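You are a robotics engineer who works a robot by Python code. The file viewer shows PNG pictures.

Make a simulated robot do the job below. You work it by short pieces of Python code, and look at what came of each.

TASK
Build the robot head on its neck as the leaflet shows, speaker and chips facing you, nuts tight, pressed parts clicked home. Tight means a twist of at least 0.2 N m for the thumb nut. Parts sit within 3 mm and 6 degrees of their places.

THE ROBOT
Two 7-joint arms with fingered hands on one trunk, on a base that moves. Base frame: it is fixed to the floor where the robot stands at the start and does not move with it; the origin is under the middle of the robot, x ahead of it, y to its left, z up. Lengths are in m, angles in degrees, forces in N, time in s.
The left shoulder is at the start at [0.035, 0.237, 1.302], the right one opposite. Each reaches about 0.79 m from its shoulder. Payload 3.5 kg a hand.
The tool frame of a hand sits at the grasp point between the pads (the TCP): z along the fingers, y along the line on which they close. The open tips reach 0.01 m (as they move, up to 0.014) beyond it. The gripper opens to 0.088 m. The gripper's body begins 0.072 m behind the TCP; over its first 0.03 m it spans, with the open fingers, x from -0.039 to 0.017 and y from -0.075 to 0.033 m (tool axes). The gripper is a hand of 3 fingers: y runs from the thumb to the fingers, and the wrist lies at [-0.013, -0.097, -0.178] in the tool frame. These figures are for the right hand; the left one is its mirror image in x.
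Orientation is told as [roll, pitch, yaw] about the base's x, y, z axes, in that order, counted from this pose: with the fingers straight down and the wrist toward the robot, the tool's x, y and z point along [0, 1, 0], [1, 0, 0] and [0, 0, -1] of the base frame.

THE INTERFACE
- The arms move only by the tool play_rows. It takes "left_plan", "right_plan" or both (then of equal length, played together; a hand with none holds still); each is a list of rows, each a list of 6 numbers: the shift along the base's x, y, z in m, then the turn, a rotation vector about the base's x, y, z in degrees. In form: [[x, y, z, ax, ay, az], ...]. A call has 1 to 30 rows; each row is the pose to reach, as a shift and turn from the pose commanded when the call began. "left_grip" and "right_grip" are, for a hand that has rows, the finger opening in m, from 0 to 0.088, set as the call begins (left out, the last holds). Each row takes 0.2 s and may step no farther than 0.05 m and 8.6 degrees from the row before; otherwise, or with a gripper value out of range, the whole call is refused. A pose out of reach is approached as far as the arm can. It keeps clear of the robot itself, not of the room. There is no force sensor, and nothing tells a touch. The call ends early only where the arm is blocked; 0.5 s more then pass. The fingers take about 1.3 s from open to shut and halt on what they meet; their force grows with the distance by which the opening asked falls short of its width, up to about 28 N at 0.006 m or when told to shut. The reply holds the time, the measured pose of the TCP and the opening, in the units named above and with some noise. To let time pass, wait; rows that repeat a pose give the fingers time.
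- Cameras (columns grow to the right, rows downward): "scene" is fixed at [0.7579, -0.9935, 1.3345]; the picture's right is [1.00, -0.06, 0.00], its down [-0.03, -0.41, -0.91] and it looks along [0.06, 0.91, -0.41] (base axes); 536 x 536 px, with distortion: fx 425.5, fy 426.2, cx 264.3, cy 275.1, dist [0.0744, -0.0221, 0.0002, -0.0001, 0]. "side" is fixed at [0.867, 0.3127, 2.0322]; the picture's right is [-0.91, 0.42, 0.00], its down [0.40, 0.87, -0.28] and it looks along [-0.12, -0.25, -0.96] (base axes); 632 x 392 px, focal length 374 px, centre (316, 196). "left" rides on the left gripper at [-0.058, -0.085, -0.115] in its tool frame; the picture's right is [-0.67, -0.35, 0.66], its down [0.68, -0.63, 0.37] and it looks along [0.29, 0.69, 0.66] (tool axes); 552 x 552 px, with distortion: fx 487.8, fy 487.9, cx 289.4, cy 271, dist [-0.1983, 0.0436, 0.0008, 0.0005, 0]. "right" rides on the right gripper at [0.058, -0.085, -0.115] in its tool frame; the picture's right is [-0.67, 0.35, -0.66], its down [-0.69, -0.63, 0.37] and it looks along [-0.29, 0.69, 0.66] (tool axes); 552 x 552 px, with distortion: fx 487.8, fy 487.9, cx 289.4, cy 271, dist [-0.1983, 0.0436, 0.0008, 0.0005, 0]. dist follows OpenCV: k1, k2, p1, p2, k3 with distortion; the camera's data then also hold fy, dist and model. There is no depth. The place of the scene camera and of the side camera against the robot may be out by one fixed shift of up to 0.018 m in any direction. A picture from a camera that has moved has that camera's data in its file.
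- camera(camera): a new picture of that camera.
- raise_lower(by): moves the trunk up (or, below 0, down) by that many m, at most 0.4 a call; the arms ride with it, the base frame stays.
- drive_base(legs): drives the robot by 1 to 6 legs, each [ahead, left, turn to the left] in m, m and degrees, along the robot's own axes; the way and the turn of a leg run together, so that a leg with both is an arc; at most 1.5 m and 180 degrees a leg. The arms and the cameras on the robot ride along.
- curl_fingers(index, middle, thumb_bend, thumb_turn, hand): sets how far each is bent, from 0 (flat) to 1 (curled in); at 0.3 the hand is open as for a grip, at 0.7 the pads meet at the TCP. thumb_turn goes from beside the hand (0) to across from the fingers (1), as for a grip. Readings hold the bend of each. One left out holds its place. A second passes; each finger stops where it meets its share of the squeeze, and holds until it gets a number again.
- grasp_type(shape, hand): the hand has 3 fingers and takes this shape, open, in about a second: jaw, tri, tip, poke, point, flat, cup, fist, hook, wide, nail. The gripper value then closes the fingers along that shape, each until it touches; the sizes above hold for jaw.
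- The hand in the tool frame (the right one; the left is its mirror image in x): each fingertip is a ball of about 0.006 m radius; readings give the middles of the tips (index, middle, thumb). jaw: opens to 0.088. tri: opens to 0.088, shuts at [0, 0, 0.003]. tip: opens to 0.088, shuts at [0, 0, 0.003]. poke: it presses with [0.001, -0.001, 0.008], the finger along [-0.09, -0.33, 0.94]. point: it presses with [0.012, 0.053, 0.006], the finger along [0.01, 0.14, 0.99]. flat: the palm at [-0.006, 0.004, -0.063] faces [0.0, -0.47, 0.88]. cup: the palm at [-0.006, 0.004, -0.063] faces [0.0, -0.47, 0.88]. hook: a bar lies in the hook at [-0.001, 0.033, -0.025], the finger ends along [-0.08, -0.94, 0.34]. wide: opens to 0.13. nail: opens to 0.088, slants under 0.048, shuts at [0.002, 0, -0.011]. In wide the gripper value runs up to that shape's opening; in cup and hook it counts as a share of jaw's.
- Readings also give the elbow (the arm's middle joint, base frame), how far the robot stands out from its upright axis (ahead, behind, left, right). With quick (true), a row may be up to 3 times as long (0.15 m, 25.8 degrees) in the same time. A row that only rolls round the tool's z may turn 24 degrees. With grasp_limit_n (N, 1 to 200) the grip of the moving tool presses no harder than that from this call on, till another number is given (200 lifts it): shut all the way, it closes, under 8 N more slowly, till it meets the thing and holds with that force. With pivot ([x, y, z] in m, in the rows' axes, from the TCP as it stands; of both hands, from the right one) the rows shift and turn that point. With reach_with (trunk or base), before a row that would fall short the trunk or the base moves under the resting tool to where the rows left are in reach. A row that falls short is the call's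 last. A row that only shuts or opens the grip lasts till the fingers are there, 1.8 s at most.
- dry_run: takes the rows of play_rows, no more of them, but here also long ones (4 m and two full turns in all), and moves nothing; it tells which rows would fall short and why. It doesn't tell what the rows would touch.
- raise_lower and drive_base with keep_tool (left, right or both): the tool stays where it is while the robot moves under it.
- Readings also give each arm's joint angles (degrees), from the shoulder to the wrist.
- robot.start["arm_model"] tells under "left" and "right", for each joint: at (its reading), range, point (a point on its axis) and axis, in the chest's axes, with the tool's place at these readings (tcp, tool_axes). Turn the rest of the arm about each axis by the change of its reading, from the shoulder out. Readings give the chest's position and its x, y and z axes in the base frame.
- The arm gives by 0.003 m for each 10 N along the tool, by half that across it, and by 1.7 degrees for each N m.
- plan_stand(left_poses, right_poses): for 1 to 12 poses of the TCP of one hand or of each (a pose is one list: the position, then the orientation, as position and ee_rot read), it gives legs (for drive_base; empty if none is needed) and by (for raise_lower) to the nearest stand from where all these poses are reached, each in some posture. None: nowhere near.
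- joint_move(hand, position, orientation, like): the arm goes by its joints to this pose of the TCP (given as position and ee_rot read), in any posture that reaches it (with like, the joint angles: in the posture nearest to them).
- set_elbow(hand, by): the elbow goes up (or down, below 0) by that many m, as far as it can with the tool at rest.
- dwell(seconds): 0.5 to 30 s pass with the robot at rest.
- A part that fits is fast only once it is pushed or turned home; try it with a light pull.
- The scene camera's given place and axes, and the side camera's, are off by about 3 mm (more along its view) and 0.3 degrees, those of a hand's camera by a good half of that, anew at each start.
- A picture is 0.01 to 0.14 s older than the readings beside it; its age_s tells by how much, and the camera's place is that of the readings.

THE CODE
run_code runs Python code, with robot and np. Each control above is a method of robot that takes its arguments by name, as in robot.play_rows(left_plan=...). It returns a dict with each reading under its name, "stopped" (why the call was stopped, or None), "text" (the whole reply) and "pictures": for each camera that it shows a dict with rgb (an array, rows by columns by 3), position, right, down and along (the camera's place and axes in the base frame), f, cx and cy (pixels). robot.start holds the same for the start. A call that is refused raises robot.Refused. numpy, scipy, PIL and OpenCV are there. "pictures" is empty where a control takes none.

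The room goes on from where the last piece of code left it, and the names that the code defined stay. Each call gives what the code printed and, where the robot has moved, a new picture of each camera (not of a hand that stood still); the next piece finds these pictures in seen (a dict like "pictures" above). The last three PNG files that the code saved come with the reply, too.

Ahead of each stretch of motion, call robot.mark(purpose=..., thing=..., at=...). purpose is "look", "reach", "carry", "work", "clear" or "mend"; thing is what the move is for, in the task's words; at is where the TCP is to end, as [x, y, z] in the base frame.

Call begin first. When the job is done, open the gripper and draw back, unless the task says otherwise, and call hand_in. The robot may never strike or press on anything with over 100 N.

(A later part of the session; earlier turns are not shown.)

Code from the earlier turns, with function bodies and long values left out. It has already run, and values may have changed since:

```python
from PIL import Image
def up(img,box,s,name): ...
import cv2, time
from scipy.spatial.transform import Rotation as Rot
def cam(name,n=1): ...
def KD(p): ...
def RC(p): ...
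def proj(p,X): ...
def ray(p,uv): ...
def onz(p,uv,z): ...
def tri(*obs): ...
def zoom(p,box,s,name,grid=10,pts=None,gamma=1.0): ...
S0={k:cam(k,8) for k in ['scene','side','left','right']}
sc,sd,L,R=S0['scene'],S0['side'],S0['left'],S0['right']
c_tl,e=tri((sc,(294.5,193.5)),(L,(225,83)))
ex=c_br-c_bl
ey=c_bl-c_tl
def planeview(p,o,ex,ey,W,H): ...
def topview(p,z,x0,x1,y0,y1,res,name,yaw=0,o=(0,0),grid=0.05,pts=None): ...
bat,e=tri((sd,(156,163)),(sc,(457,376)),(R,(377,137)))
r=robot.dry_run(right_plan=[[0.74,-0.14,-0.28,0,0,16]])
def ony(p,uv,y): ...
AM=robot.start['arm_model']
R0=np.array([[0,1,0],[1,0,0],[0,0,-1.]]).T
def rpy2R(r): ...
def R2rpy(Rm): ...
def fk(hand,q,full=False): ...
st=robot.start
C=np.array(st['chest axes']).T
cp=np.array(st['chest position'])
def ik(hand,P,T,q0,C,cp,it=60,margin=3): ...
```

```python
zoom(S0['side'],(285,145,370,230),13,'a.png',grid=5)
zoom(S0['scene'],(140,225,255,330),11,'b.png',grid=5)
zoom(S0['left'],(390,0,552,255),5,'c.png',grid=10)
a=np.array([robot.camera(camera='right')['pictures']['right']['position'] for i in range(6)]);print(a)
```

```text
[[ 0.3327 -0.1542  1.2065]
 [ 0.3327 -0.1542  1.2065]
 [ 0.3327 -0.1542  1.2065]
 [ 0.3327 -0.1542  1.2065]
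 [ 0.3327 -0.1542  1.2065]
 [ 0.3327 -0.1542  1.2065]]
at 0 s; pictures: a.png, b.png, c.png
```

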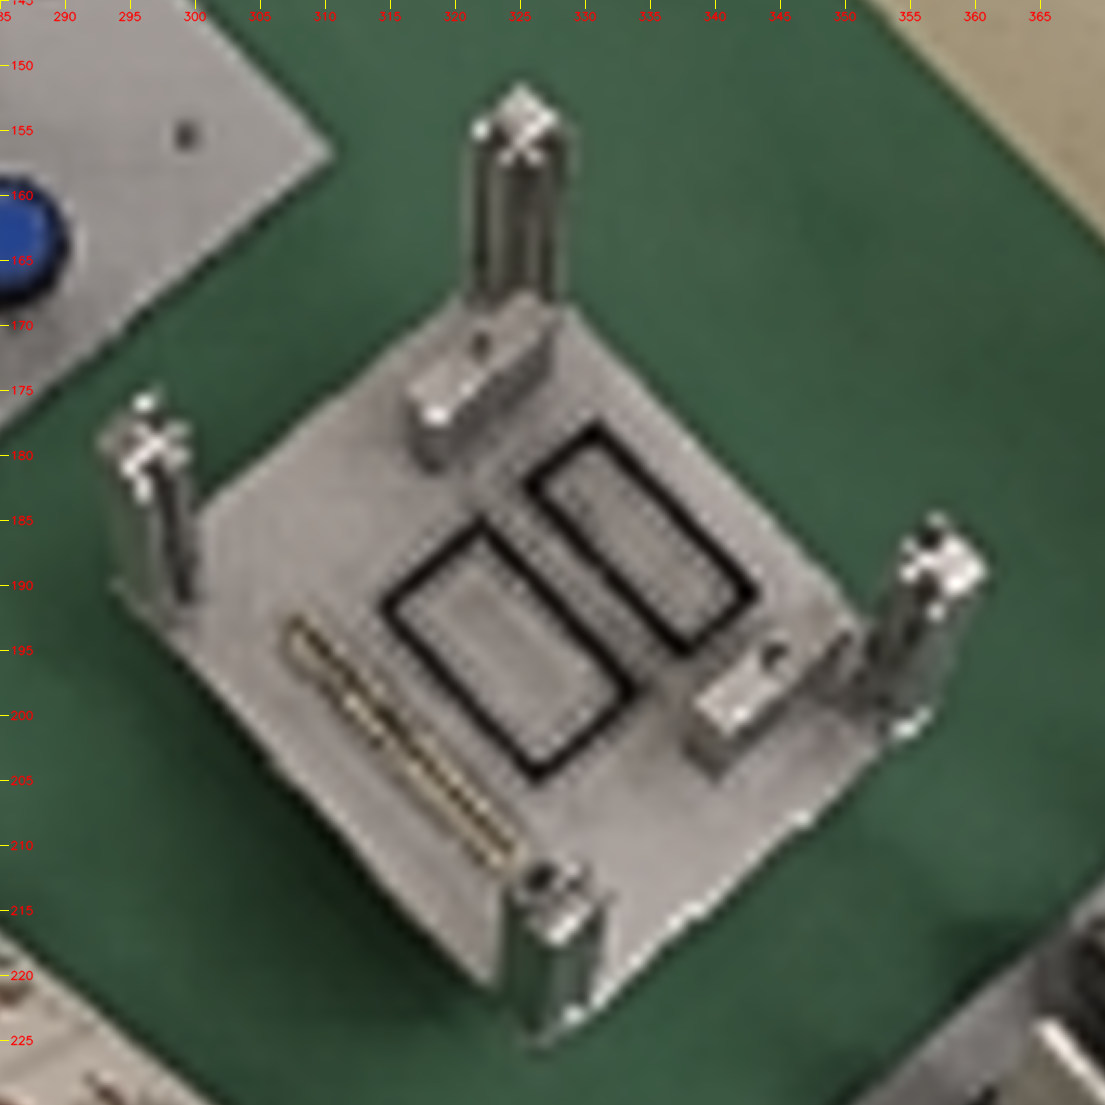

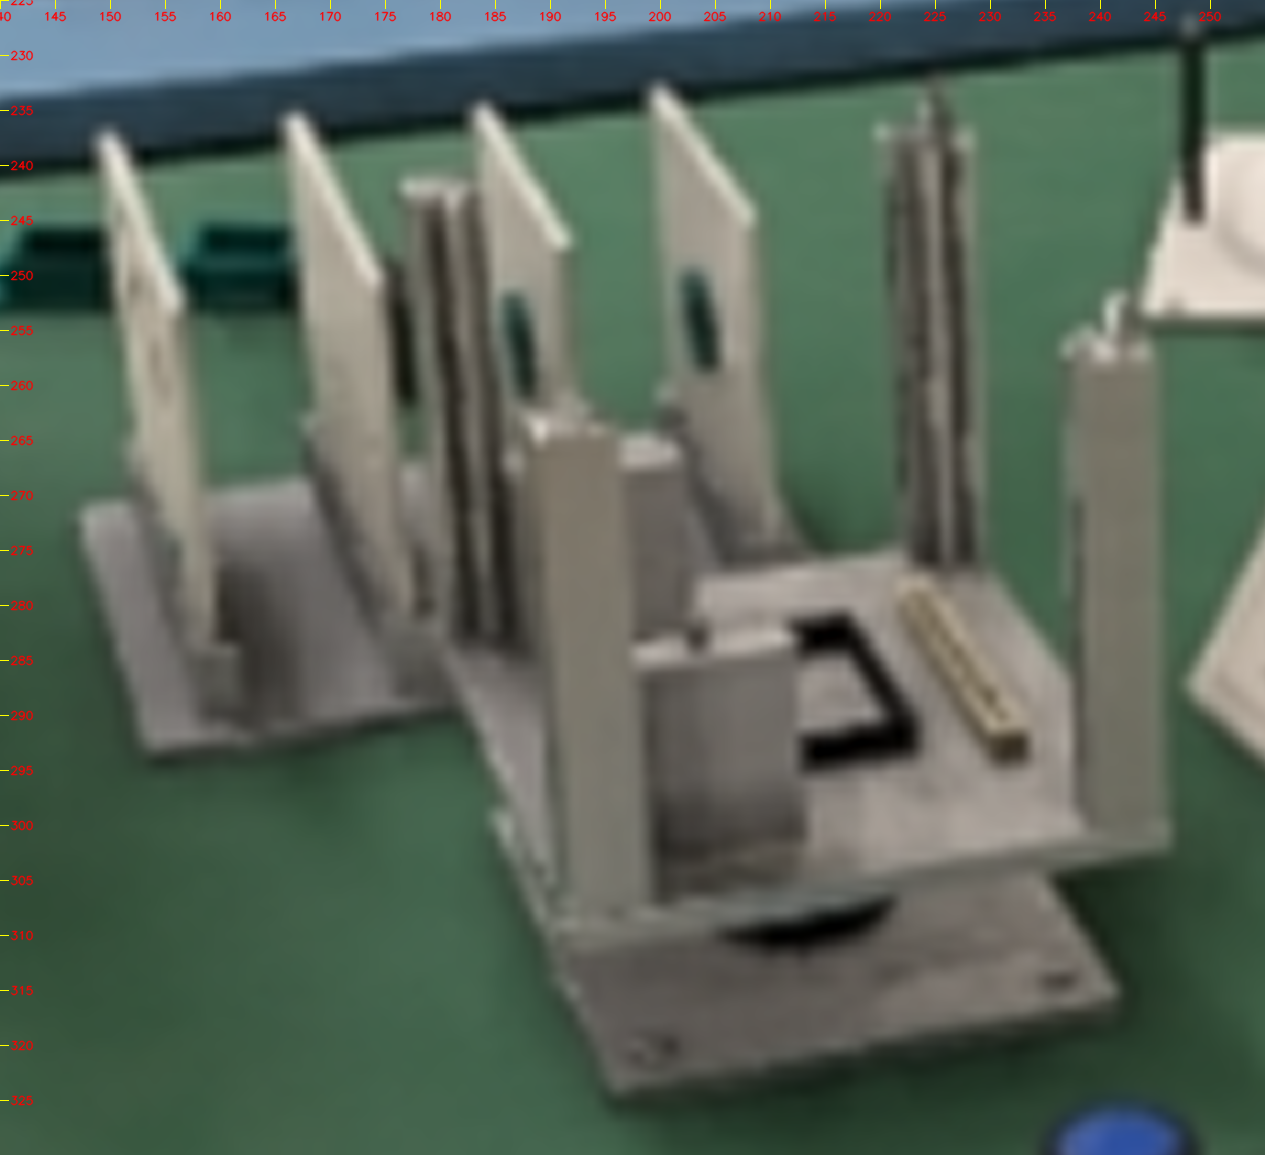

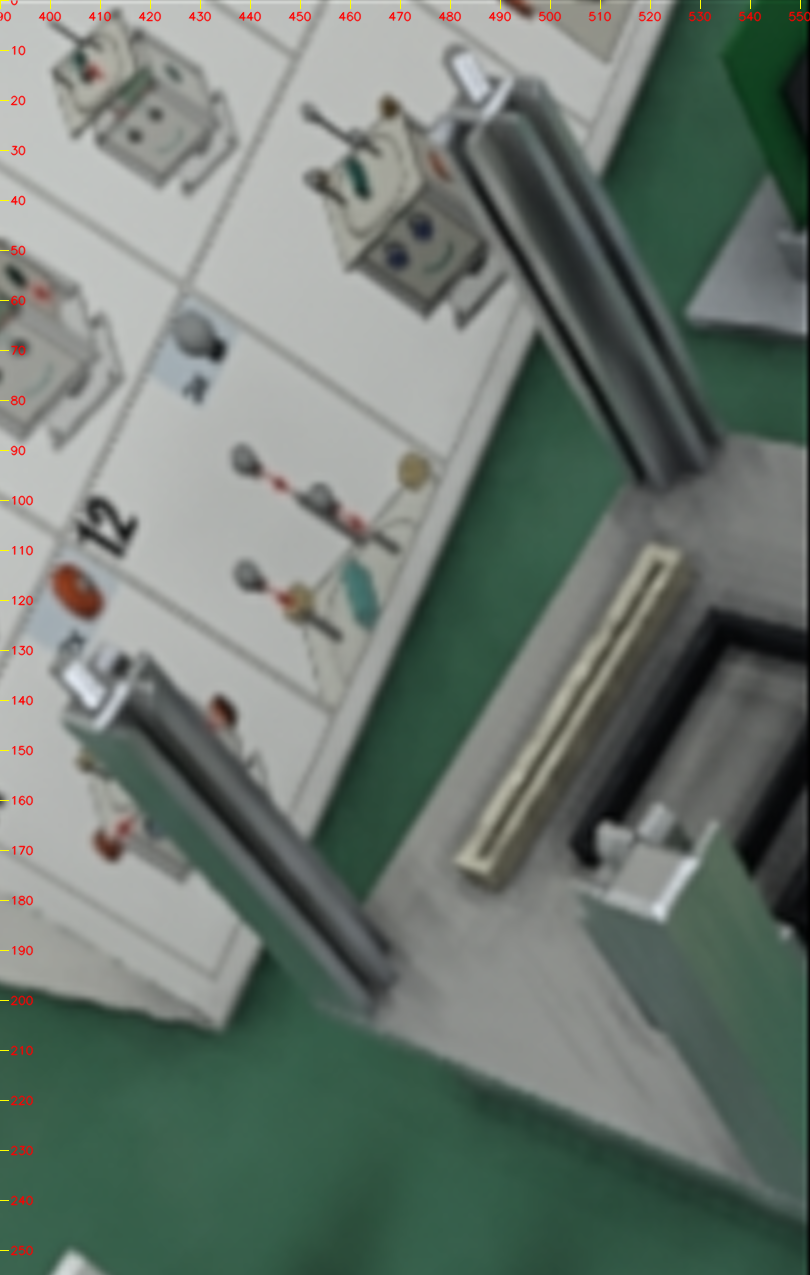

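```python
from scipy.optimize import least_squares
def adj(p,d):
    q=dict(p); dR=Rot.from_rotvec(d[3:6]).as_matrix(); Rm=RC(p)@dR.T
    q['position']=np.array(p['position'])+d[:3]; q['right'],q['down'],q['along']=Rm; return q
obs={
'tr_fr':dict(sd=(258,100.5),sc=(240,436.3),R=(331,334)),
'tr_br':dict(sd=(218.3,130.5),sc=(336,409)),
'tr_fl':dict(sd=(310.7,156.7),sc=(200.8,342.5),R=(139,219)),
'tr_bl':dict(sd=(271,189.5),R=(186.7,114.7),L=(527,63)),
'lf_br':dict(sd=(222.5,165.5),sc=(341.5,365.3),R=(297,157)),
'lf_tl':dict(sc=(294.5,193.5),L=(225,83)),
'lf_tr':dict(sc=(409,237.5),sd=(162.3,171.6)),
'bat1':dict(sd=(164.3,160.8),sc=(440.2,373),R=(372,138.5)),
'bat2':dict(sd=(159.3,155.2),sc=(450.6,382.4),R=(383.7,148)),
'bat3':dict(sd=(145.6,164.8),sc=(475.8,377),R=(384,130.5)),
'bat4':dict(sd=(151,171),sc=(464.5,367.7),R=(373.8,120.3)),
'bat1b':dict(sd=(168,165),sc=(437,389.5),R=(356.3,148.5)),
'bat2b':dict(sc=(447.7,399.3),R=(367.7,159.3)),
'slotR':dict(sd=(307.7,193),sc=(231.5,292),L=(522.5,111),R=(113,65.3)),
'slotL':dict(sc=(223.3,278.5),L=(485,173.5),R=(47.3,20.5)),
'postFR':dict(sd=(325,151.7),sc=(188,264.3),R=(159,85)),
'postFL':dict(sd=(361,188.7),sc=(176.3,241.5),L=(522.5,183.5)),
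'studBL':dict(sc=(225,232.5),L=(403,133.5),sd=(327.8,213.8)),
'studBR':dict(sc=(242,252),L=(481.5,11.5),sd=(294.8,178.3)),
'pinR':dict(sd=(321.8,171),sc=(203.5,281.5),R=(114.5,86)),
'pinL':dict(sd=(344.5,194.8),R=(11.5,15.5)),
'neckFR':dict(sc=(195.7,323.7),R=(76,175)),
'floorFR':dict(sc=(190.5,308),R=(101.5,160.5)),
'floorBL':dict(sd=(326.5,225.2),L=(454,201)),
'p1R':dict(sd=(386,200.3),sc=(156,252.5),L=(544.5,309.5)),
'p1L':dict(sd=(417,232.5),sc=(149.5,237),L=(447.5,453)),
'p2R':dict(sd=(374,210.3),sc=(174.3,251),L=(494,282.5)),
'p2L':dict(sd=(405.3,243.3),sc=(166.3,235.3),L=(405,416.5)),
'p3R':dict(sd=(365.3,223.7),sc=(191.3,247.3),L=(442.5,271.5)),
'p3L':dict(sd=(390.3,250.5),sc=(183.5,234.3),L=(376,372.5)),
'p4R':dict(sd=(353.5,234.3),sc=(208.2,245),L=(405,250.5)),
'p4L':dict(sd=(378.5,262),sc=(199.8,232.8),L=(343.3,344.5)),
'rackFL':dict(sc=(147.3,271.3),L=(503,483.5)),
'rackBR':dict(sd=(340.3,239),L=(452,265.5)),
'eyeL':dict(sd=(285.3,163),sc=(242,329),R=(200,162.3)),
'eyeR':dict(sd=(274.3,151),sc=(250.5,342.7),R=(241,190)),
'earL':dict(sd=(264.3,136.7),sc=(257,367),R=(277,230.7)),
'earR':dict(sd=(253.7,125.3),sc=(267.3,385.3)),
'nutL':dict(sd=(258,153.6),sc=(276.5,355.5),R=(261.3,187.5)),
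'nutR':dict(sd=(246.3,117.3),sc=(275.4,404.8)),
'bulb1':dict(sd=(276,128.7),sc=(231.5,375.7),R=(266.3,265.8)),
'bulb2':dict(sd=(266.7,119),sc=(239.2,392),R=(298.3,286)),
'bulb3':dict(sd=(257.8,109),sc=(248.2,410.3),R=(327.5,304.5)),
'pcbL':dict(sc=(267,306),R=(228.7,102.7),L=(534,11)),
'pcbR':dict(sc=(279.7,322),R=(279,141.5)),
'antTall':dict(sd=(356.5,343.7),sc=(248.3,227)),
}
cams=dict(sd=sd,sc=sc,L=L,R=R); cn=list(cams); names=list(obs)
X0=np.array([tri(*[(cams[c],uv) for c,uv in obs[n].items()])[0] for n in names])
def res(x):
    sh=x[:3]; d=x[3:27].reshape(4,6); X=x[27:].reshape(-1,3); r=[sh/0.01]
    cs={}
    for i,c in enumerate(cn):
        k=1 if i<2 else 0.55
        r+= [d[i,:3]/(0.003*k),d[i,3:]/np.radians(0.25*k)]
        cs[c]=adj(cams[c],d[i]+(np.r_[sh,0,0,0] if i<2 else 0))
    for c in cn:
        idx=[j for j,n in enumerate(names) if c in obs[n]]
        r.append(((proj(cs[c],X[idx])-np.array([obs[names[j]][c] for j in idx]))/0.5).ravel())
    return np.concatenate(r)
sol=least_squares(res,np.r_[np.zeros(27),X0.ravel()],loss='soft_l1',x_scale=0.001)
x=sol.x; print(x[:3]); d=x[3:27].reshape(4,6); print(d[:,:3],np.degrees(d[:,3:]))
FIX={'side':d[0]+np.r_[x[:3],0,0,0],'scene':d[1]+np.r_[x[:3],0,0,0]}
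sdA,scA,LA,RA=adj(sd,FIX['side']),adj(sc,FIX['scene']),adj(L,d[2]),adj(R,d[3])
PT=dict(zip(names,x[27:].reshape(-1,3)))
TY=16.3; RT=Rot.from_euler('z',TY,degrees=True).as_matrix()
csA=dict(sd=sdA,sc=scA,L=LA,R=RA)
for n in names: print(n,PT[n],PT[n]@RT,max(np.abs(proj(csA[c],PT[n])[0]-uv).max() for c,uv in obs[n].items()).round(1))
```

```text
[-0.0045 -0.0019 -0.0006]
[[-0.0015 -0.0007  0.0004]
 [ 0.001   0.0005 -0.0005]
 [-0.0006  0.0009  0.0002]
 [ 0.0007 -0.0008 -0.0002]] [[ 0.0116  0.1221  0.2232]
 [-0.0548 -0.235  -0.1876]
 [ 0.0299 -0.0261  0.0151]
 [-0.0629  0.1117 -0.1181]]
tr_fr [ 0.7524 -0.4394  0.7789] [ 0.5988 -0.6329  0.7789] 1.7
tr_br [ 0.9287 -0.3898  0.7838] [ 0.7819 -0.6347  0.7838] 0.3
tr_fl [ 0.6653 -0.1559  0.7833] [ 0.5948 -0.3363  0.7833] 0.1
tr_bl [ 0.8422 -0.1026  0.7839] [ 0.7795 -0.3348  0.7839] 0.2
lf_br [ 0.9694 -0.2571  0.7812] [ 0.8583 -0.5188  0.7812] 1.4
lf_tl [0.9185 0.1861 1.0434] [ 0.9338 -0.0792  1.0434] 0.1
lf_tr [ 1.1027 -0.1918  1.0425] [ 1.0045 -0.4936  1.0425] 0.1
bat1 [ 1.1391 -0.3396  0.8178] [ 0.9979 -0.6457  0.8178] 0.3
bat2 [ 1.1462 -0.3682  0.8192] [ 0.9968 -0.6752  0.8192] 0.4
bat3 [ 1.2011 -0.3538  0.8179] [ 1.0535 -0.6767  0.8179] 0.2
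bat4 [ 1.1937 -0.3248  0.818 ] [ 1.0546 -0.6468  0.818 ] 0.6
bat1b [ 1.1402 -0.3391  0.7787] [ 0.9992 -0.6454  0.7787] 0.4
bat2b [ 1.1463 -0.3695  0.7798] [ 0.9966 -0.6764  0.7798] 0.2
slotR [ 0.7369 -0.0204  0.8456] [ 0.7016 -0.2264  0.8456] 1.0
slotL [0.7144 0.0591 0.8437] [ 0.7023 -0.1438  0.8437] 0.4
postFR [ 0.6418 -0.0915  0.9509] [ 0.5903 -0.2679  0.9509] 0.6
postFL [0.5962 0.0642 0.9511] [ 0.5903 -0.1058  0.9511] 0.1
studBL [0.722  0.0963 0.9625] [ 0.72   -0.1102  0.9625] 0.2
studBR [ 0.765  -0.0475  0.9619] [ 0.7209 -0.2603  0.9619] 0.6
pinR [ 0.6697 -0.0544  0.8897] [ 0.6276 -0.2402  0.8897] 0.4
pinL [0.6371 0.0486 0.8917] [ 0.6251 -0.1321  0.8917] 0.5
neckFR [ 0.6466 -0.0783  0.7862] [ 0.5986 -0.2566  0.7862] 0.4
floorFR [ 0.6395 -0.0922  0.8393] [ 0.588  -0.268   0.8393] 0.0
floorBL [0.7252 0.1033 0.8334] [ 0.7251 -0.1044  0.8334] 0.3
p1R [0.5305 0.1187 0.9006] [ 0.5425 -0.035   0.9006] 0.5
p1L [0.4909 0.2491 0.9001] [0.541  0.1013 0.9001] 0.3
p2R [0.579  0.1332 0.8996] [ 0.5931 -0.0346  0.8996] 0.5
p2L [0.5387 0.2639 0.8998] [0.5912 0.1021 0.8998] 0.2
p3R [0.623  0.1601 0.8995] [ 0.6429 -0.0212  0.8995] 0.4
p3L [0.5899 0.2654 0.9009] [0.6407 0.0892 0.9009] 0.3
p4R [0.6703 0.1741 0.9   ] [ 0.6922 -0.0211  0.9   ] 0.3
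p4L [0.6385 0.28   0.9   ] [0.6914 0.0896 0.9   ] 0.2
rackFL [0.4696 0.2546 0.7846] [0.5221 0.1125 0.7846] 0.3
rackBR [0.6974 0.1566 0.7837] [ 0.7133 -0.0454  0.7837] 0.2
eyeL [ 0.7603 -0.1588  0.8172] [ 0.6851 -0.3658  0.8172] 0.1
eyeR [ 0.7777 -0.2164  0.8178] [ 0.6857 -0.426   0.8178] 0.2
earL [ 0.788  -0.2868  0.8057] [ 0.6758 -0.4964  0.8057] 0.2
earR [ 0.8052 -0.3438  0.8057] [ 0.6763 -0.556   0.8057] 0.0
nutL [ 0.8327 -0.2384  0.7984] [ 0.7323 -0.4626  0.7984] 0.1
nutR [ 0.8168 -0.3889  0.7981] [ 0.6748 -0.6025  0.7981] 0.1
bulb1 [ 0.7369 -0.3018  0.7988] [ 0.6226 -0.4964  0.7988] 0.1
bulb2 [ 0.7516 -0.3522  0.7994] [ 0.6226 -0.549   0.7994] 0.4
bulb3 [ 0.7665 -0.4023  0.7997] [ 0.6228 -0.6013  0.7997] 0.3
pcbL [ 0.82   -0.1316  0.8613] [ 0.7501 -0.3565  0.8613] 0.4
pcbR [ 0.8415 -0.2073  0.8622] [ 0.7495 -0.4352  0.8622] 0.1
antTall [0.797  0.4639 0.8569] [0.8952 0.2216 0.8569] 0.6
at 0 s; pictures: none, as the robot has not moved
```

```python
TY=16.5; RT=Rot.from_euler('z',TY,degrees=True).as_matrix()
def Rz(a): return Rot.from_euler('z',a,degrees=True).as_matrix()
def Ry(a): return Rot.from_euler('y',a,degrees=True).as_matrix()
def Rx(a): return Rot.from_euler('x',a,degrees=True).as_matrix()
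def ori(yaw,pitch=0,roll=0): # table frame; pitch<0 tips fingers forward (toward the finger side)
    return Rz(yaw)@Ry(pitch)@Rx(roll)@R0
def chest(ur,vr,hd,dz):
    Cc=Rz(hd)@C; return Cc,np.array([ur,vr,0])+Rz(hd)@np.array([-0.024,0,1.2909+dz])
def sweep(hand,P,Ts,stand,q0):
    Cc,cc=chest(*stand); q=np.array(q0,float); out=[]
    for T_ in Ts:
        q,e=ik(hand,P,T_,q,Cc,cc); pts=fk(hand,q,True)[2]
        out.append((q.round(0),round(e,4),(Cc@pts[3]+cc).round(2)))
    return out
stand=(0.18,-0.186,0,-0.08)
for hand in('right',):
  for P in([0.657,-0.186,0.88],[0.72,-0.26,0.965],[0.72,-0.11,0.965]):
    for sg in(1,-1):
        ys=[sg*a for a in range(0,200,15)]
        o=sweep(hand,P,[ori(y) for y in ys],stand,st[hand+'_joint angles'])
        print(hand,P)
        for y,a in zip(ys,o): print('  ',y,*a)
```

```text
right [0.657, -0.186, 0.88]
   0 [  32.   -0.  -33.   92.   27. -107.   76.] 0.0001 [ 0.37 -0.39  0.96]
   15 [ 34.   6. -35.  94.  36. -99.  62.] 0.0001 [ 0.38 -0.42  0.97]
   30 [ 36.  12. -37.  94.  46. -91.  47.] 0.0001 [ 0.39 -0.45  0.98]
   45 [ 39.  16. -38.  91.  58. -84.  30.] 0.0002 [ 0.41 -0.47  0.99]
   60 [ 42.  18. -38.  87.  71. -81.  11.] 0.0 [ 0.42 -0.48  1.01]
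   75 [ 45.  19. -39.  80.  84. -82.  -7.] 0.0 [ 0.43 -0.47  1.02]
   90 [ 49.  18. -39.  72.  96. -87. -23.] 0.0 [ 0.45 -0.46  1.04]
   105 [ 54.  15. -39.  63. 107. -96. -38.] 0.0002 [ 0.46 -0.44  1.05]
   120 [  59.   11.  -40.   51.  115. -106.  -51.] 0.0001 [ 0.47 -0.42  1.07]
   135 [  66.    6.  -40.   36.  120. -116.  -64.] 0.0 [ 0.48 -0.38  1.1 ]
   150 [  76.   -3.  -43.   11.  125. -122.  -84.] 0.003 [ 0.48 -0.32  1.14]
   165 [  79.   -7.   -7.    5.   86. -129.  -95.] 0.0194 [ 0.49 -0.31  1.16]
   180 [  80.   -9.    4.    5.   70. -133. -105.] 0.0316 [ 0.48 -0.3   1.16]
   195 [  81.  -11.   -3.    5.   70. -134. -117.] 0.0378 [ 0.48 -0.29  1.17]
right [0.657, -0.186, 0.88]
   0 [  32.   -0.  -33.   92.   27. -107.   76.] 0.0001 [ 0.37 -0.39  0.96]
   -15 [  32.   -7.  -31.   88.   19. -114.   90.] 0.0001 [ 0.36 -0.36  0.96]
   -30 [  33.  -14.  -27.   81.   11. -120.  103.] 0.0001 [ 0.36 -0.33  0.97]
   -45 [  36.  -20.  -21.   74.    5. -126.  117.] 0.0001 [ 0.36 -0.3   0.99]
   -60 [  42.  -20.  -20.   64.   16. -139.  142.] 0.0 [ 0.38 -0.29  1.01]
   -75 [  50.  -20.  -18.   53.   32. -151.  168.] 0.0 [ 0.4  -0.28  1.03]
   -90 [  83.  -20.  -91.    5.  115. -124.  169.] 0.0282 [ 0.43 -0.23  1.14]
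   -105 [  85.  -17. -133.    5.  161. -117.  169.] 0.0512 [ 0.45 -0.26  1.13]
   -120 [  83.  -14. -127.    5.  161. -116.  169.] 0.187 [ 0.45 -0.27  1.13]
   -135 [  72.  -20. -121.    5.  161. -132.  169.] 0.182 [ 0.42 -0.26  1.08]
   -150 [  58.  -20. -116.    5.  161. -161.  169.] 0.3988 [ 0.39 -0.27  1.03]
   -165 [  59.  -20. -111.    5.  161. -161.  169.] 0.4267 [ 0.39 -0.27  1.04]
   -180 [  62.  -20. -106.    5.  161. -161.  169.] 0.4528 [ 0.4  -0.26  1.05]
   -195 [  65.  -20. -102.    5.  161. -161.  169.] 0.4809 [ 0.41 -0.26  1.06]
right [0.72, -0.26, 0.965]
   0 [  42.    5.  -18.   92.   40. -115.   68.] 0.0 [ 0.42 -0.42  1.  ]
   15 [  42.   10.  -19.   92.   50. -108.   54.] 0.0001 [ 0.42 -0.44  1.  ]
   30 [  43.   14.  -19.   91.   60. -103.   38.] 0.0001 [ 0.43 -0.46  1.01]
   45 [  45.   16.  -18.   87.   71. -100.   21.] 0.0002 [ 0.44 -0.47  1.02]
   60 [  48.   17.  -17.   80.   82. -101.    5.] 0.0002 [ 0.45 -0.47  1.04]
   75 [  51.   17.  -17.   72.   93. -105.  -10.] 0.0002 [ 0.46 -0.47  1.05]
   90 [  56.   17.  -17.   62.  102. -112.  -23.] 0.0001 [ 0.47 -0.46  1.07]
   105 [  62.   15.  -18.   50.  110. -120.  -36.] 0.0002 [ 0.49 -0.44  1.1 ]
   120 [  70.   12.  -18.   33.  115. -129.  -50.] 0.0 [ 0.5  -0.41  1.13]
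   135 [  83.    6.    8.    6.   86. -132.  -74.] 0.0078 [ 0.51 -0.37  1.2 ]
   150 [  84.    4.   23.    5.   68. -137.  -84.] 0.0267 [ 0.51 -0.37  1.2 ]
   165 [  87.    4.   17.    5.   68. -139.  -96.] 0.0423 [ 0.51 -0.36  1.21]
   180 [  89.    2.    9.    5.   70. -141. -108.] 0.0537 [ 0.51 -0.34  1.22]
   195 [  90.   -1.    1.    5.   72. -143. -120.] 0.0534 [ 0.5  -0.33  1.22]
right [0.72, -0.26, 0.965]
   0 [  42.    5.  -18.   92.   40. -115.   68.] 0.0 [ 0.42 -0.42  1.  ]
   -15 [  43.   -0.  -17.   89.   32. -122.   82.] 0.0001 [ 0.42 -0.39  1.  ]
   -30 [  45.   -6.  -15.   84.   24. -129.   96.] 0.0001 [ 0.42 -0.36  1.01]
   -45 [  48.  -12.  -10.   77.   17. -135.  109.] 0.0001 [ 0.42 -0.33  1.02]
   -60 [  52.  -17.   -2.   69.   10. -140.  124.] 0.0001 [ 0.42 -0.3   1.04]
   -75 [  59.  -20.    7.   58.    7. -145.  141.] 0.0002 [ 0.43 -0.28  1.07]
   -90 [  68.  -20.   16.   45.   12. -152.  163.] 0.0 [ 0.45 -0.28  1.1 ]
   -105 [  86.  -20.   68.   22.  -36. -137.  169.] 0.0011 [ 0.47 -0.27  1.17]
   -120 [ 100.  -20.  126.   32.  -90. -120.  169.] 0.0215 [ 0.47 -0.26  1.21]
   -135 [ 109.  -20.  143.   44. -100. -110.  169.] 0.0539 [ 0.46 -0.24  1.24]
   -150 [ 112.  -20.  144.   55.  -93. -105.  169.] 0.0701 [ 0.45 -0.24  1.25]
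   -165 [ 114.  -20.  144.   65.  -85. -102.  169.] 0.0952 [ 0.45 -0.23  1.26]
   -180 [115. -20. 144.  73. -75. -99. 169.] 0.1191 [ 0.45 -0.23  1.26]
   -195 [115. -20. 144.  81. -65. -97. 169.] 0.1422 [ 0.45 -0.23  1.27]
right [0.72, -0.11, 0.965]
   0 [  57.   -8.  -29.   69.   33. -107.   80.] 0.0 [ 0.44 -0.33  1.05]
   15 [  56.   -3.  -31.   72.   41. -100.   64.] 0.0001 [ 0.45 -0.35  1.05]
   30 [ 56.   1. -31.  72.  50. -93.  47.] 0.0002 [ 0.46 -0.37  1.05]
   45 [ 58.   3. -31.  70.  60. -88.  29.] 0.0 [ 0.46 -0.38  1.06]
   60 [ 60.   4. -30.  64.  71. -87.  10.] 0.0 [ 0.47 -0.38  1.07]
   75 [ 64.   3. -28.  55.  82. -89.  -9.] 0.0 [ 0.48 -0.37  1.09]
   90 [ 70.   1. -25.  42.  92. -94. -28.] 0.0 [ 0.49 -0.35  1.12]
   105 [ 84.  -4. -22.  11. 101. -96. -55.] 0.0024 [ 0.49 -0.31  1.18]
   120 [  87.   -6.   -7.    5.   89. -104.  -66.] 0.0234 [ 0.49 -0.3   1.2 ]
   135 [  88.   -6.   10.    5.   73. -112.  -74.] 0.0449 [ 0.49 -0.31  1.21]
   150 [  88.   -6.   19.    5.   63. -119.  -82.] 0.0665 [ 0.49 -0.31  1.21]
   165 [  89.   -6.   17.    5.   62. -125.  -91.] 0.0857 [ 0.49 -0.31  1.21]
   180 [  90.   -7.   10.    5.   64. -128. -102.] 0.1017 [ 0.49 -0.3   1.21]
   195 [  91.   -8.   -0.    5.   67. -131. -115.] 0.1123 [ 0.49 -0.29  1.22]
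right [0.72, -0.11, 0.965]
   0 [  57.   -8.  -29.   69.   33. -107.   80.] 0.0 [ 0.44 -0.33  1.05]
   -15 [  59.  -13.  -26.   62.   27. -114.   96.] 0.0001 [ 0.44 -0.3   1.06]
   -30 [  63.  -18.  -21.   53.   22. -120.  111.] 0.0 [ 0.44 -0.28  1.08]
   -45 [  73.  -20.  -19.   37.   26. -123.  129.] 0.0001 [ 0.44 -0.26  1.12]
   -60 [  94.  -20.  -52.    5.   65. -110.  141.] 0.0082 [ 0.44 -0.22  1.2 ]
   -75 [  94.  -20.  -49.    5.   68. -118.  157.] 0.0363 [ 0.44 -0.22  1.2 ]
   -90 [  94.  -19.  -42.    5.   67. -124.  161.] 0.0668 [ 0.44 -0.22  1.21]
   -105 [  96.  -18.  -37.    5.   67. -128.  163.] 0.1149 [ 0.45 -0.23  1.21]
   -120 [  99.  -19.  -32.    5.   66. -128.  164.] 0.1652 [ 0.44 -0.22  1.23]
   -135 [ 102.  -19.  -26.    5.   65. -128.  165.] 0.2219 [ 0.44 -0.22  1.24]
   -150 [ 105.  -19.  -19.    5.   63. -129.  166.] 0.2818 [ 0.43 -0.22  1.26]
   -165 [ 108.  -18.   -8.    5.   59. -129.  169.] 0.3396 [ 0.44 -0.22  1.28]
   -180 [120. -20. 144.  75. -64. -92. 169.] 0.183 [ 0.44 -0.23  1.29]
   -195 [ 111.  -20.  144.   66.  -56. -102.  169.] 0.2456 [ 0.45 -0.24  1.25]
at 0 s; pictures: none, as the robot has not moved
```

```python
from scipy.spatial.transform import Slerp
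import pickle
def toT(p):
    q=dict(p)
    for k in('position','right','down','along'): q[k]=np.array(p[k])@RT
    return q
sdT,scT,LT0,RT0=toT(sdA),toT(scA),toT(LA),toT(RA)
print('foot',onz(RT0,[(133,467),(230,455),(168,480),(425,548)],0.02))
LAST=dict(robot.start); LOG=[]
def upd(r):
    for k,v in r.items():
        if k not in('pictures',): LAST[k]=v
    LOG.append({k:v for k,v in r.items() if k not in('pictures','text')})
    if r.get('stopped'): print('STOPPED:',r['stopped'])
    return r
def meas(h): return np.array(LAST[h+'_position'])@RT, RT.T@rpy2R(LAST[h+'_ee_rot'])
def ypr(Rm):
    return Rot.from_matrix(Rm@R0.T).as_euler('ZYX',degrees=True)
def show(*hs):
    for h in hs or('left','right'):
        P_,R_=meas(h); print(h,P_,'ypr',ypr(R_).round(2),'open',LAST[h+'_opening'],'q',LAST[h+'_joint angles'],'elb',(np.array(LAST[h+'_elbow'])@RT).round(3))
    b=LAST['robot x, y, heading']; print('t',LAST['time'],'base',(np.array([b[0],b[1],0])@RT)[:2],round(b[2]-TY,2),'chest',np.array(LAST['chest position'])@RT)
def legto(u,v,hd):
    b=LAST['robot x, y, heading']; tgt=RT@np.array([u,v,0]); th=np.radians(hd+TY-b[2])
    d=(Rz(b[2]).T@(tgt-np.array([b[0],b[1],0])))[:2]
    if abs(th)>1e-4:
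        V=np.array([[np.sin(th),-(1-np.cos(th))],[1-np.cos(th),np.sin(th)]])/th; d=np.linalg.solve(V,d)
    return [float(d[0]),float(d[1]),float(np.degrees(th))]
def mark(purpose,thing,P_): robot.mark(purpose=purpose,thing=thing,at=[round(float(a),4) for a in RT@np.array(P_)])
for stand in[(0.2,-0.5,40,-0.12),(0.2,-0.52,35,-0.12),(0.22,-0.5,30,-0.15),(0.22,-0.5,40,-0.12)]:
  for pit in(0,-10,-15):
    print(stand,pit,sweep('right',[1.026,-0.661,0.805],[ori(-1,pit)],stand,[70,10,-20,40,40,-100,76])[0])
print(legto(0.21,-0.5,38))
```

```text
foot [[ 0.4963 -0.7278  0.02  ]
 [ 0.614  -1.0005  0.02  ]
 [ 0.4939 -0.8306  0.02  ]
 [ 0.5026 -1.9562  0.02  ]]
(0.2, -0.5, 40, -0.12) 0 (array([ 44.,  49.,  -6.,  23.,  49., -50.,  26.]), np.float64(0.0001), array([ 0.65, -0.69,  1.06]))
(0.2, -0.5, 40, -0.12) -10 (array([ 31.,  51., -10.,  43.,  41., -44.,  44.]), np.float64(0.0), array([ 0.63, -0.74,  1.02]))
(0.2, -0.5, 40, -0.12) -15 (array([ 27.,  52., -12.,  48.,  33., -40.,  52.]), np.float64(0.0), array([ 0.62, -0.75,  1.02]))
(0.2, -0.52, 35, -0.12) 0 (array([ 51.,  46., -33.,  22.,  60., -46.,  35.]), np.float64(0.0114), array([ 0.64, -0.71,  1.07]))
(0.2, -0.52, 35, -0.12) -10 (array([ 43.,  44., -18.,  31.,  38., -40.,  41.]), np.float64(0.0001), array([ 0.63, -0.73,  1.04]))
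(0.2, -0.52, 35, -0.12) -15 (array([ 39.,  45., -20.,  38.,  30., -38.,  51.]), np.float64(0.0001), array([ 0.62, -0.74,  1.03]))
(0.22, -0.5, 30, -0.15) 0 (array([ 55.,  40., -13.,  21.,  47., -53.,  28.]), np.float64(0.0001), array([ 0.65, -0.7 ,  1.05]))
(0.22, -0.5, 30, -0.15) -10 (array([ 42.,  44., -17.,  43.,  39., -50.,  44.]), np.float64(0.0001), array([ 0.63, -0.75,  1.  ]))
(0.22, -0.5, 30, -0.15) -15 (array([ 39.,  45., -18.,  49.,  32., -46.,  51.]), np.float64(0.0001), array([ 0.62, -0.76,  0.99]))
(0.22, -0.5, 40, -0.12) 0 (array([ 33.,  50.,  -4.,  42.,  49., -58.,  38.]), np.float64(0.0001), array([ 0.65, -0.73,  1.03]))
(0.22, -0.5, 40, -0.12) -10 (array([ 24.,  52.,  -8.,  54.,  39., -49.,  50.]), np.float64(0.0002), array([ 0.63, -0.76,  1.01]))
(0.22, -0.5, 40, -0.12) -15 (array([ 21.,  53., -10.,  57.,  31., -45.,  58.]), np.float64(0.0), array([ 0.62, -0.77,  1.01]))
[0.11453348204813582, -0.5483882249426528, 54.5]
at 0 s; pictures: none, as the robot has not moved
```

```python
mark('reach','battery',[1.026,-0.661,0.805])
r=upd(robot.drive_base(legs=[legto(0.21,-0.5,38)])); show(); print(r['text'][-300:])
V={}
def snap(key,name,n=4):
    p=cam(name,n); p.pop('f32',None)
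    if name in FIX: p=adj(p,FIX[name])
    p=toT(p); p['name']=name
    if name in('left','right'): p['tcp']=meas(name); p['tips']=np.array(LAST[name+'_fingertips']); p['open']=LAST[name+'_opening']
    V[key]=p; return p
snap('R1','right');snap('L1','left')
Image.fromarray(planeview(V['R1'],c_tl@RT,ex@RT,ey@RT,1600,1100)).save('a.png')
```

```text
left [ 0.4525 -0.0747  1.164 ] ypr [37.9  0.  -0.2] open 0.0879 q [64.6, 63.8, -47.5, 123.9, 92.2, -108.2, 103.3] elb [0.122 0.007 1.285]
right [ 0.6639 -0.4157  1.0914] ypr [37.7  0.1 -0.1] open 0.0877 q [25.3, -4.8, 7.3, 131.7, 62.9, -159.1, 65.1] elb [ 0.466 -0.562  1.026]
t 3.4 base [ 0.2073 -0.5025] 37.7 chest [ 0.187  -0.5138  1.2901]
 -0.4068, 1.0257]
trunk travel left (down, up): [-0.366, 0.089]
robot x, y, heading: [0.3415, -0.4229, 54.2]
stands out: [0.52, 0.232, 0.526, 0.302]
chest position: [0.3252, -0.4395, 1.2901]
chest axes: [[0.5857, 0.8102, -0.0241], [-0.8105, 0.5858, -0.002], [0.0125, 0.0207, 0.9997]]
cut short: leg 1
at 3 s; pictures: scene, right, left, side, a.png
```

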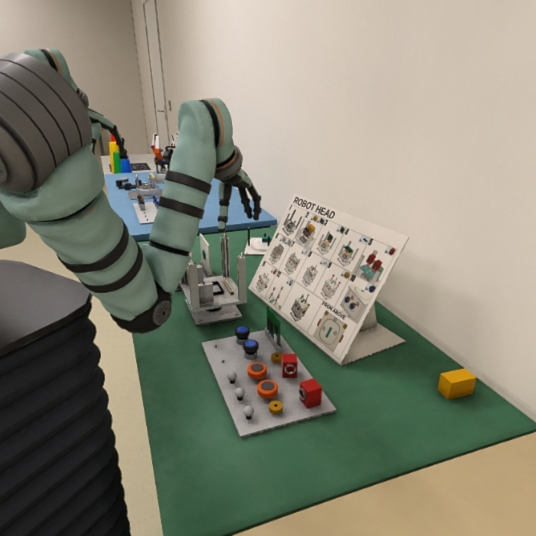

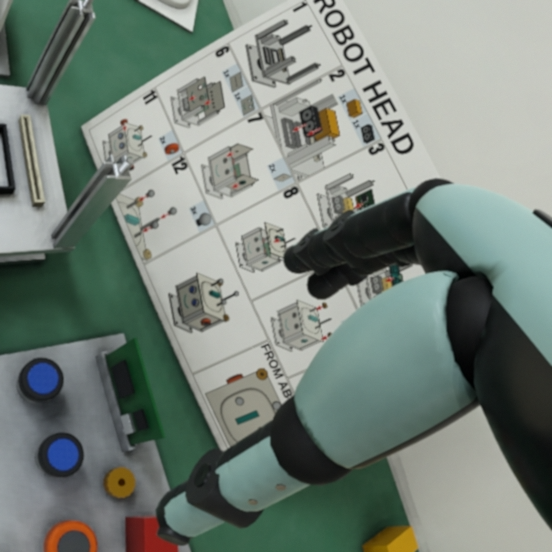

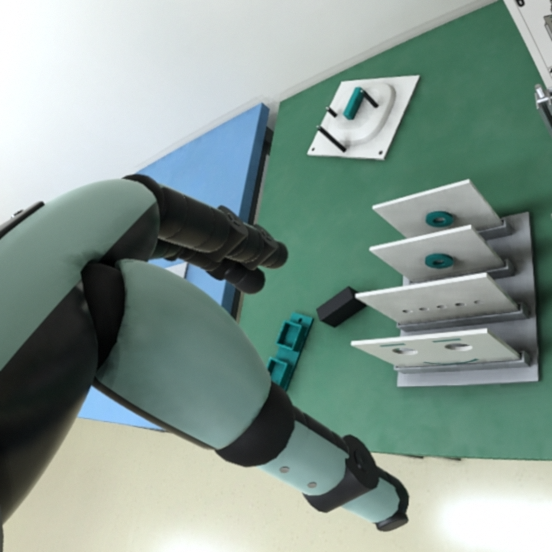

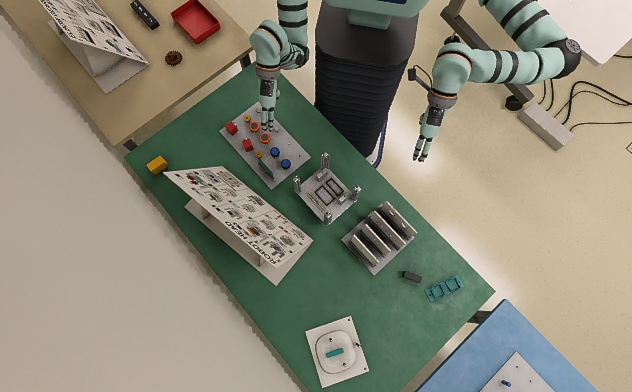

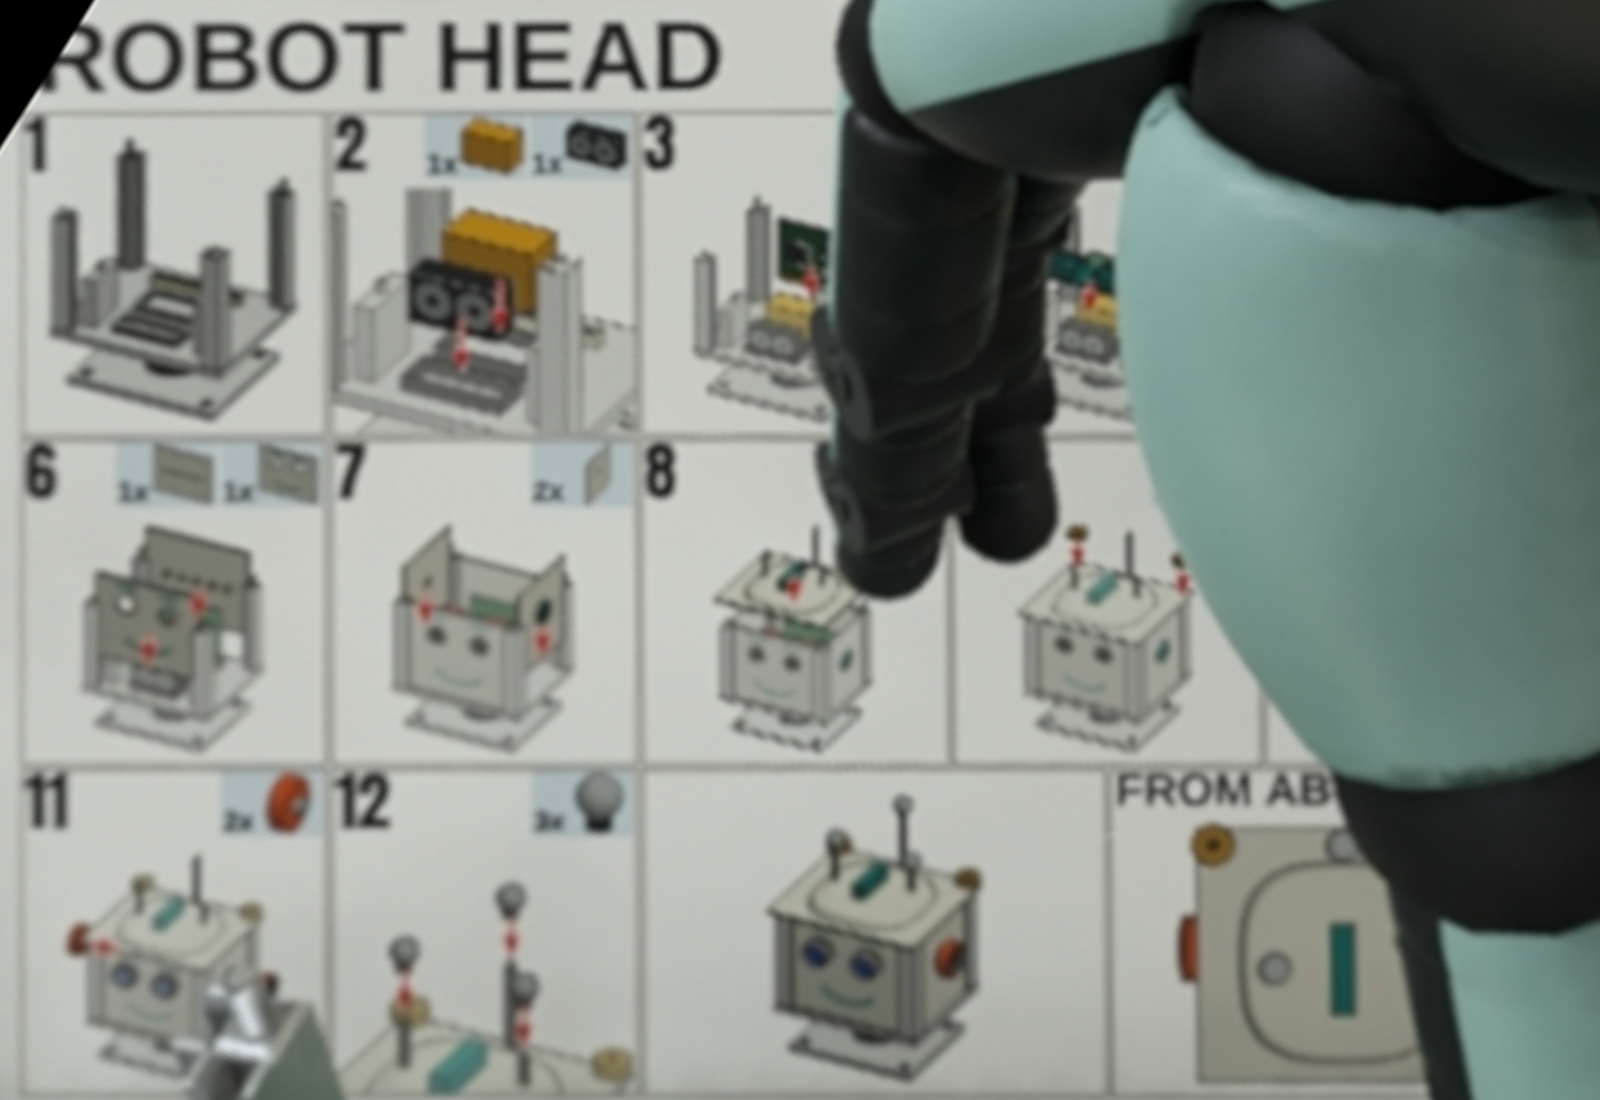

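```python
print(r['text']); print({k:v for k,v in r.items() if k not in ('pictures','text')})
p=snap('sd1','side'); q=snap('sc1','scene')
zoom(p,(280,0,440,200),6,'a.png'); zoom(q,(0,200,260,536),3.5,'b.png',grid=20)
zoom(V['L1'],(250,60,552,410),4,'c.png',grid=20)
```

```text
time: 3.4
left_position: [0.4551, 0.0569, 1.164]
left_ee_rot: [-0.2, 0.0, 54.4]
left_opening: 0.0879
left_shape: jaw
left_bend: [0.3, 0.3, 0.3, 0.97]
left_fingertips: [[-0.0053, 0.0491, 0.002], [0.0087, 0.0502, 0.0027], [-0.0005, -0.0498, 0.0015]]
left_joint angles: [64.6, 63.8, -47.5, 123.9, 92.2, -108.2, 103.3]
left_elbow: [0.1145, 0.0413, 1.2847]
right_position: [0.7546, -0.21, 1.0914]
right_ee_rot: [-0.1, 0.1, 54.2]
right_opening: 0.0877
right_shape: jaw
right_bend: [0.3, 0.3, 0.3, 0.97]
right_fingertips: [[0.0046, 0.0495, 0.002], [-0.0089, 0.0493, 0.0042], [0.001, -0.0492, 0.0002]]
right_joint angles: [25.3, -4.8, 7.3, 131.7, 62.9, -159.1, 65.1]
right_elbow: [0.6068, -0.4068, 1.0257]
trunk travel left (down, up): [-0.366, 0.089]
robot x, y, heading: [0.3415, -0.4229, 54.2]
stands out: [0.52, 0.232, 0.526, 0.302]
chest position: [0.3252, -0.4395, 1.2901]
chest axes: [[0.5857, 0.8102, -0.0241], [-0.8105, 0.5858, -0.002], [0.0125, 0.0207, 0.9997]]
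cut short: leg 1
{'stopped': None, 'time': 3.4, 'left_position': [0.4551, 0.0569, 1.164], 'left_ee_rot': [-0.2, 0.0, 54.4], 'left_opening': 0.0879, 'left_shape': 'jaw', 'left_bend': [0.3, 0.3, 0.3, 0.97], 'left_fingertips': [[-0.0053, 0.0491, 0.002], [0.0087, 0.0502, 0.0027], [-0.0005, -0.0498, 0.0015]], 'left_joint angles': [64.6, 63.8, -47.5, 123.9, 92.2, -108.2, 103.3], 'left_elbow': [0.1145, 0.0413, 1.2847], 'right_position': [0.7546, -0.21, 1.0914], 'right_ee_rot': [-0.1, 0.1, 54.2], 'right_opening': 0.0877, 'right_shape': 'jaw', 'right_bend': [0.3, 0.3, 0.3, 0.97], 'right_fingertips': [[0.0046, 0.0495, 0.002], [-0.0089, 0.0493, 0.0042], [0.001, -0.0492, 0.0002]], 'right_joint angles': [25.3, -4.8, 7.3, 131.7, 62.9, -159.1, 65.1], 'right_elbow': [0.6068, -0.4068, 1.0257], 'trunk travel left (down, up)': [-0.366, 0.089], 'robot x, y, heading': [0.3415, -0.4229, 54.2], 'stands out': [0.52, 0.232, 0.526, 0.302], 'chest position': [0.3252, -0.4395, 1.2901], 'chest axes': [[0.5857, 0.8102, -0.0241], [-0.8105, 0.5858, -0.002], [0.0125, 0.0207, 0.9997]], 'cut short': 'leg 1'}
at 3 s; pictures: a.png, b.png, c.png
```

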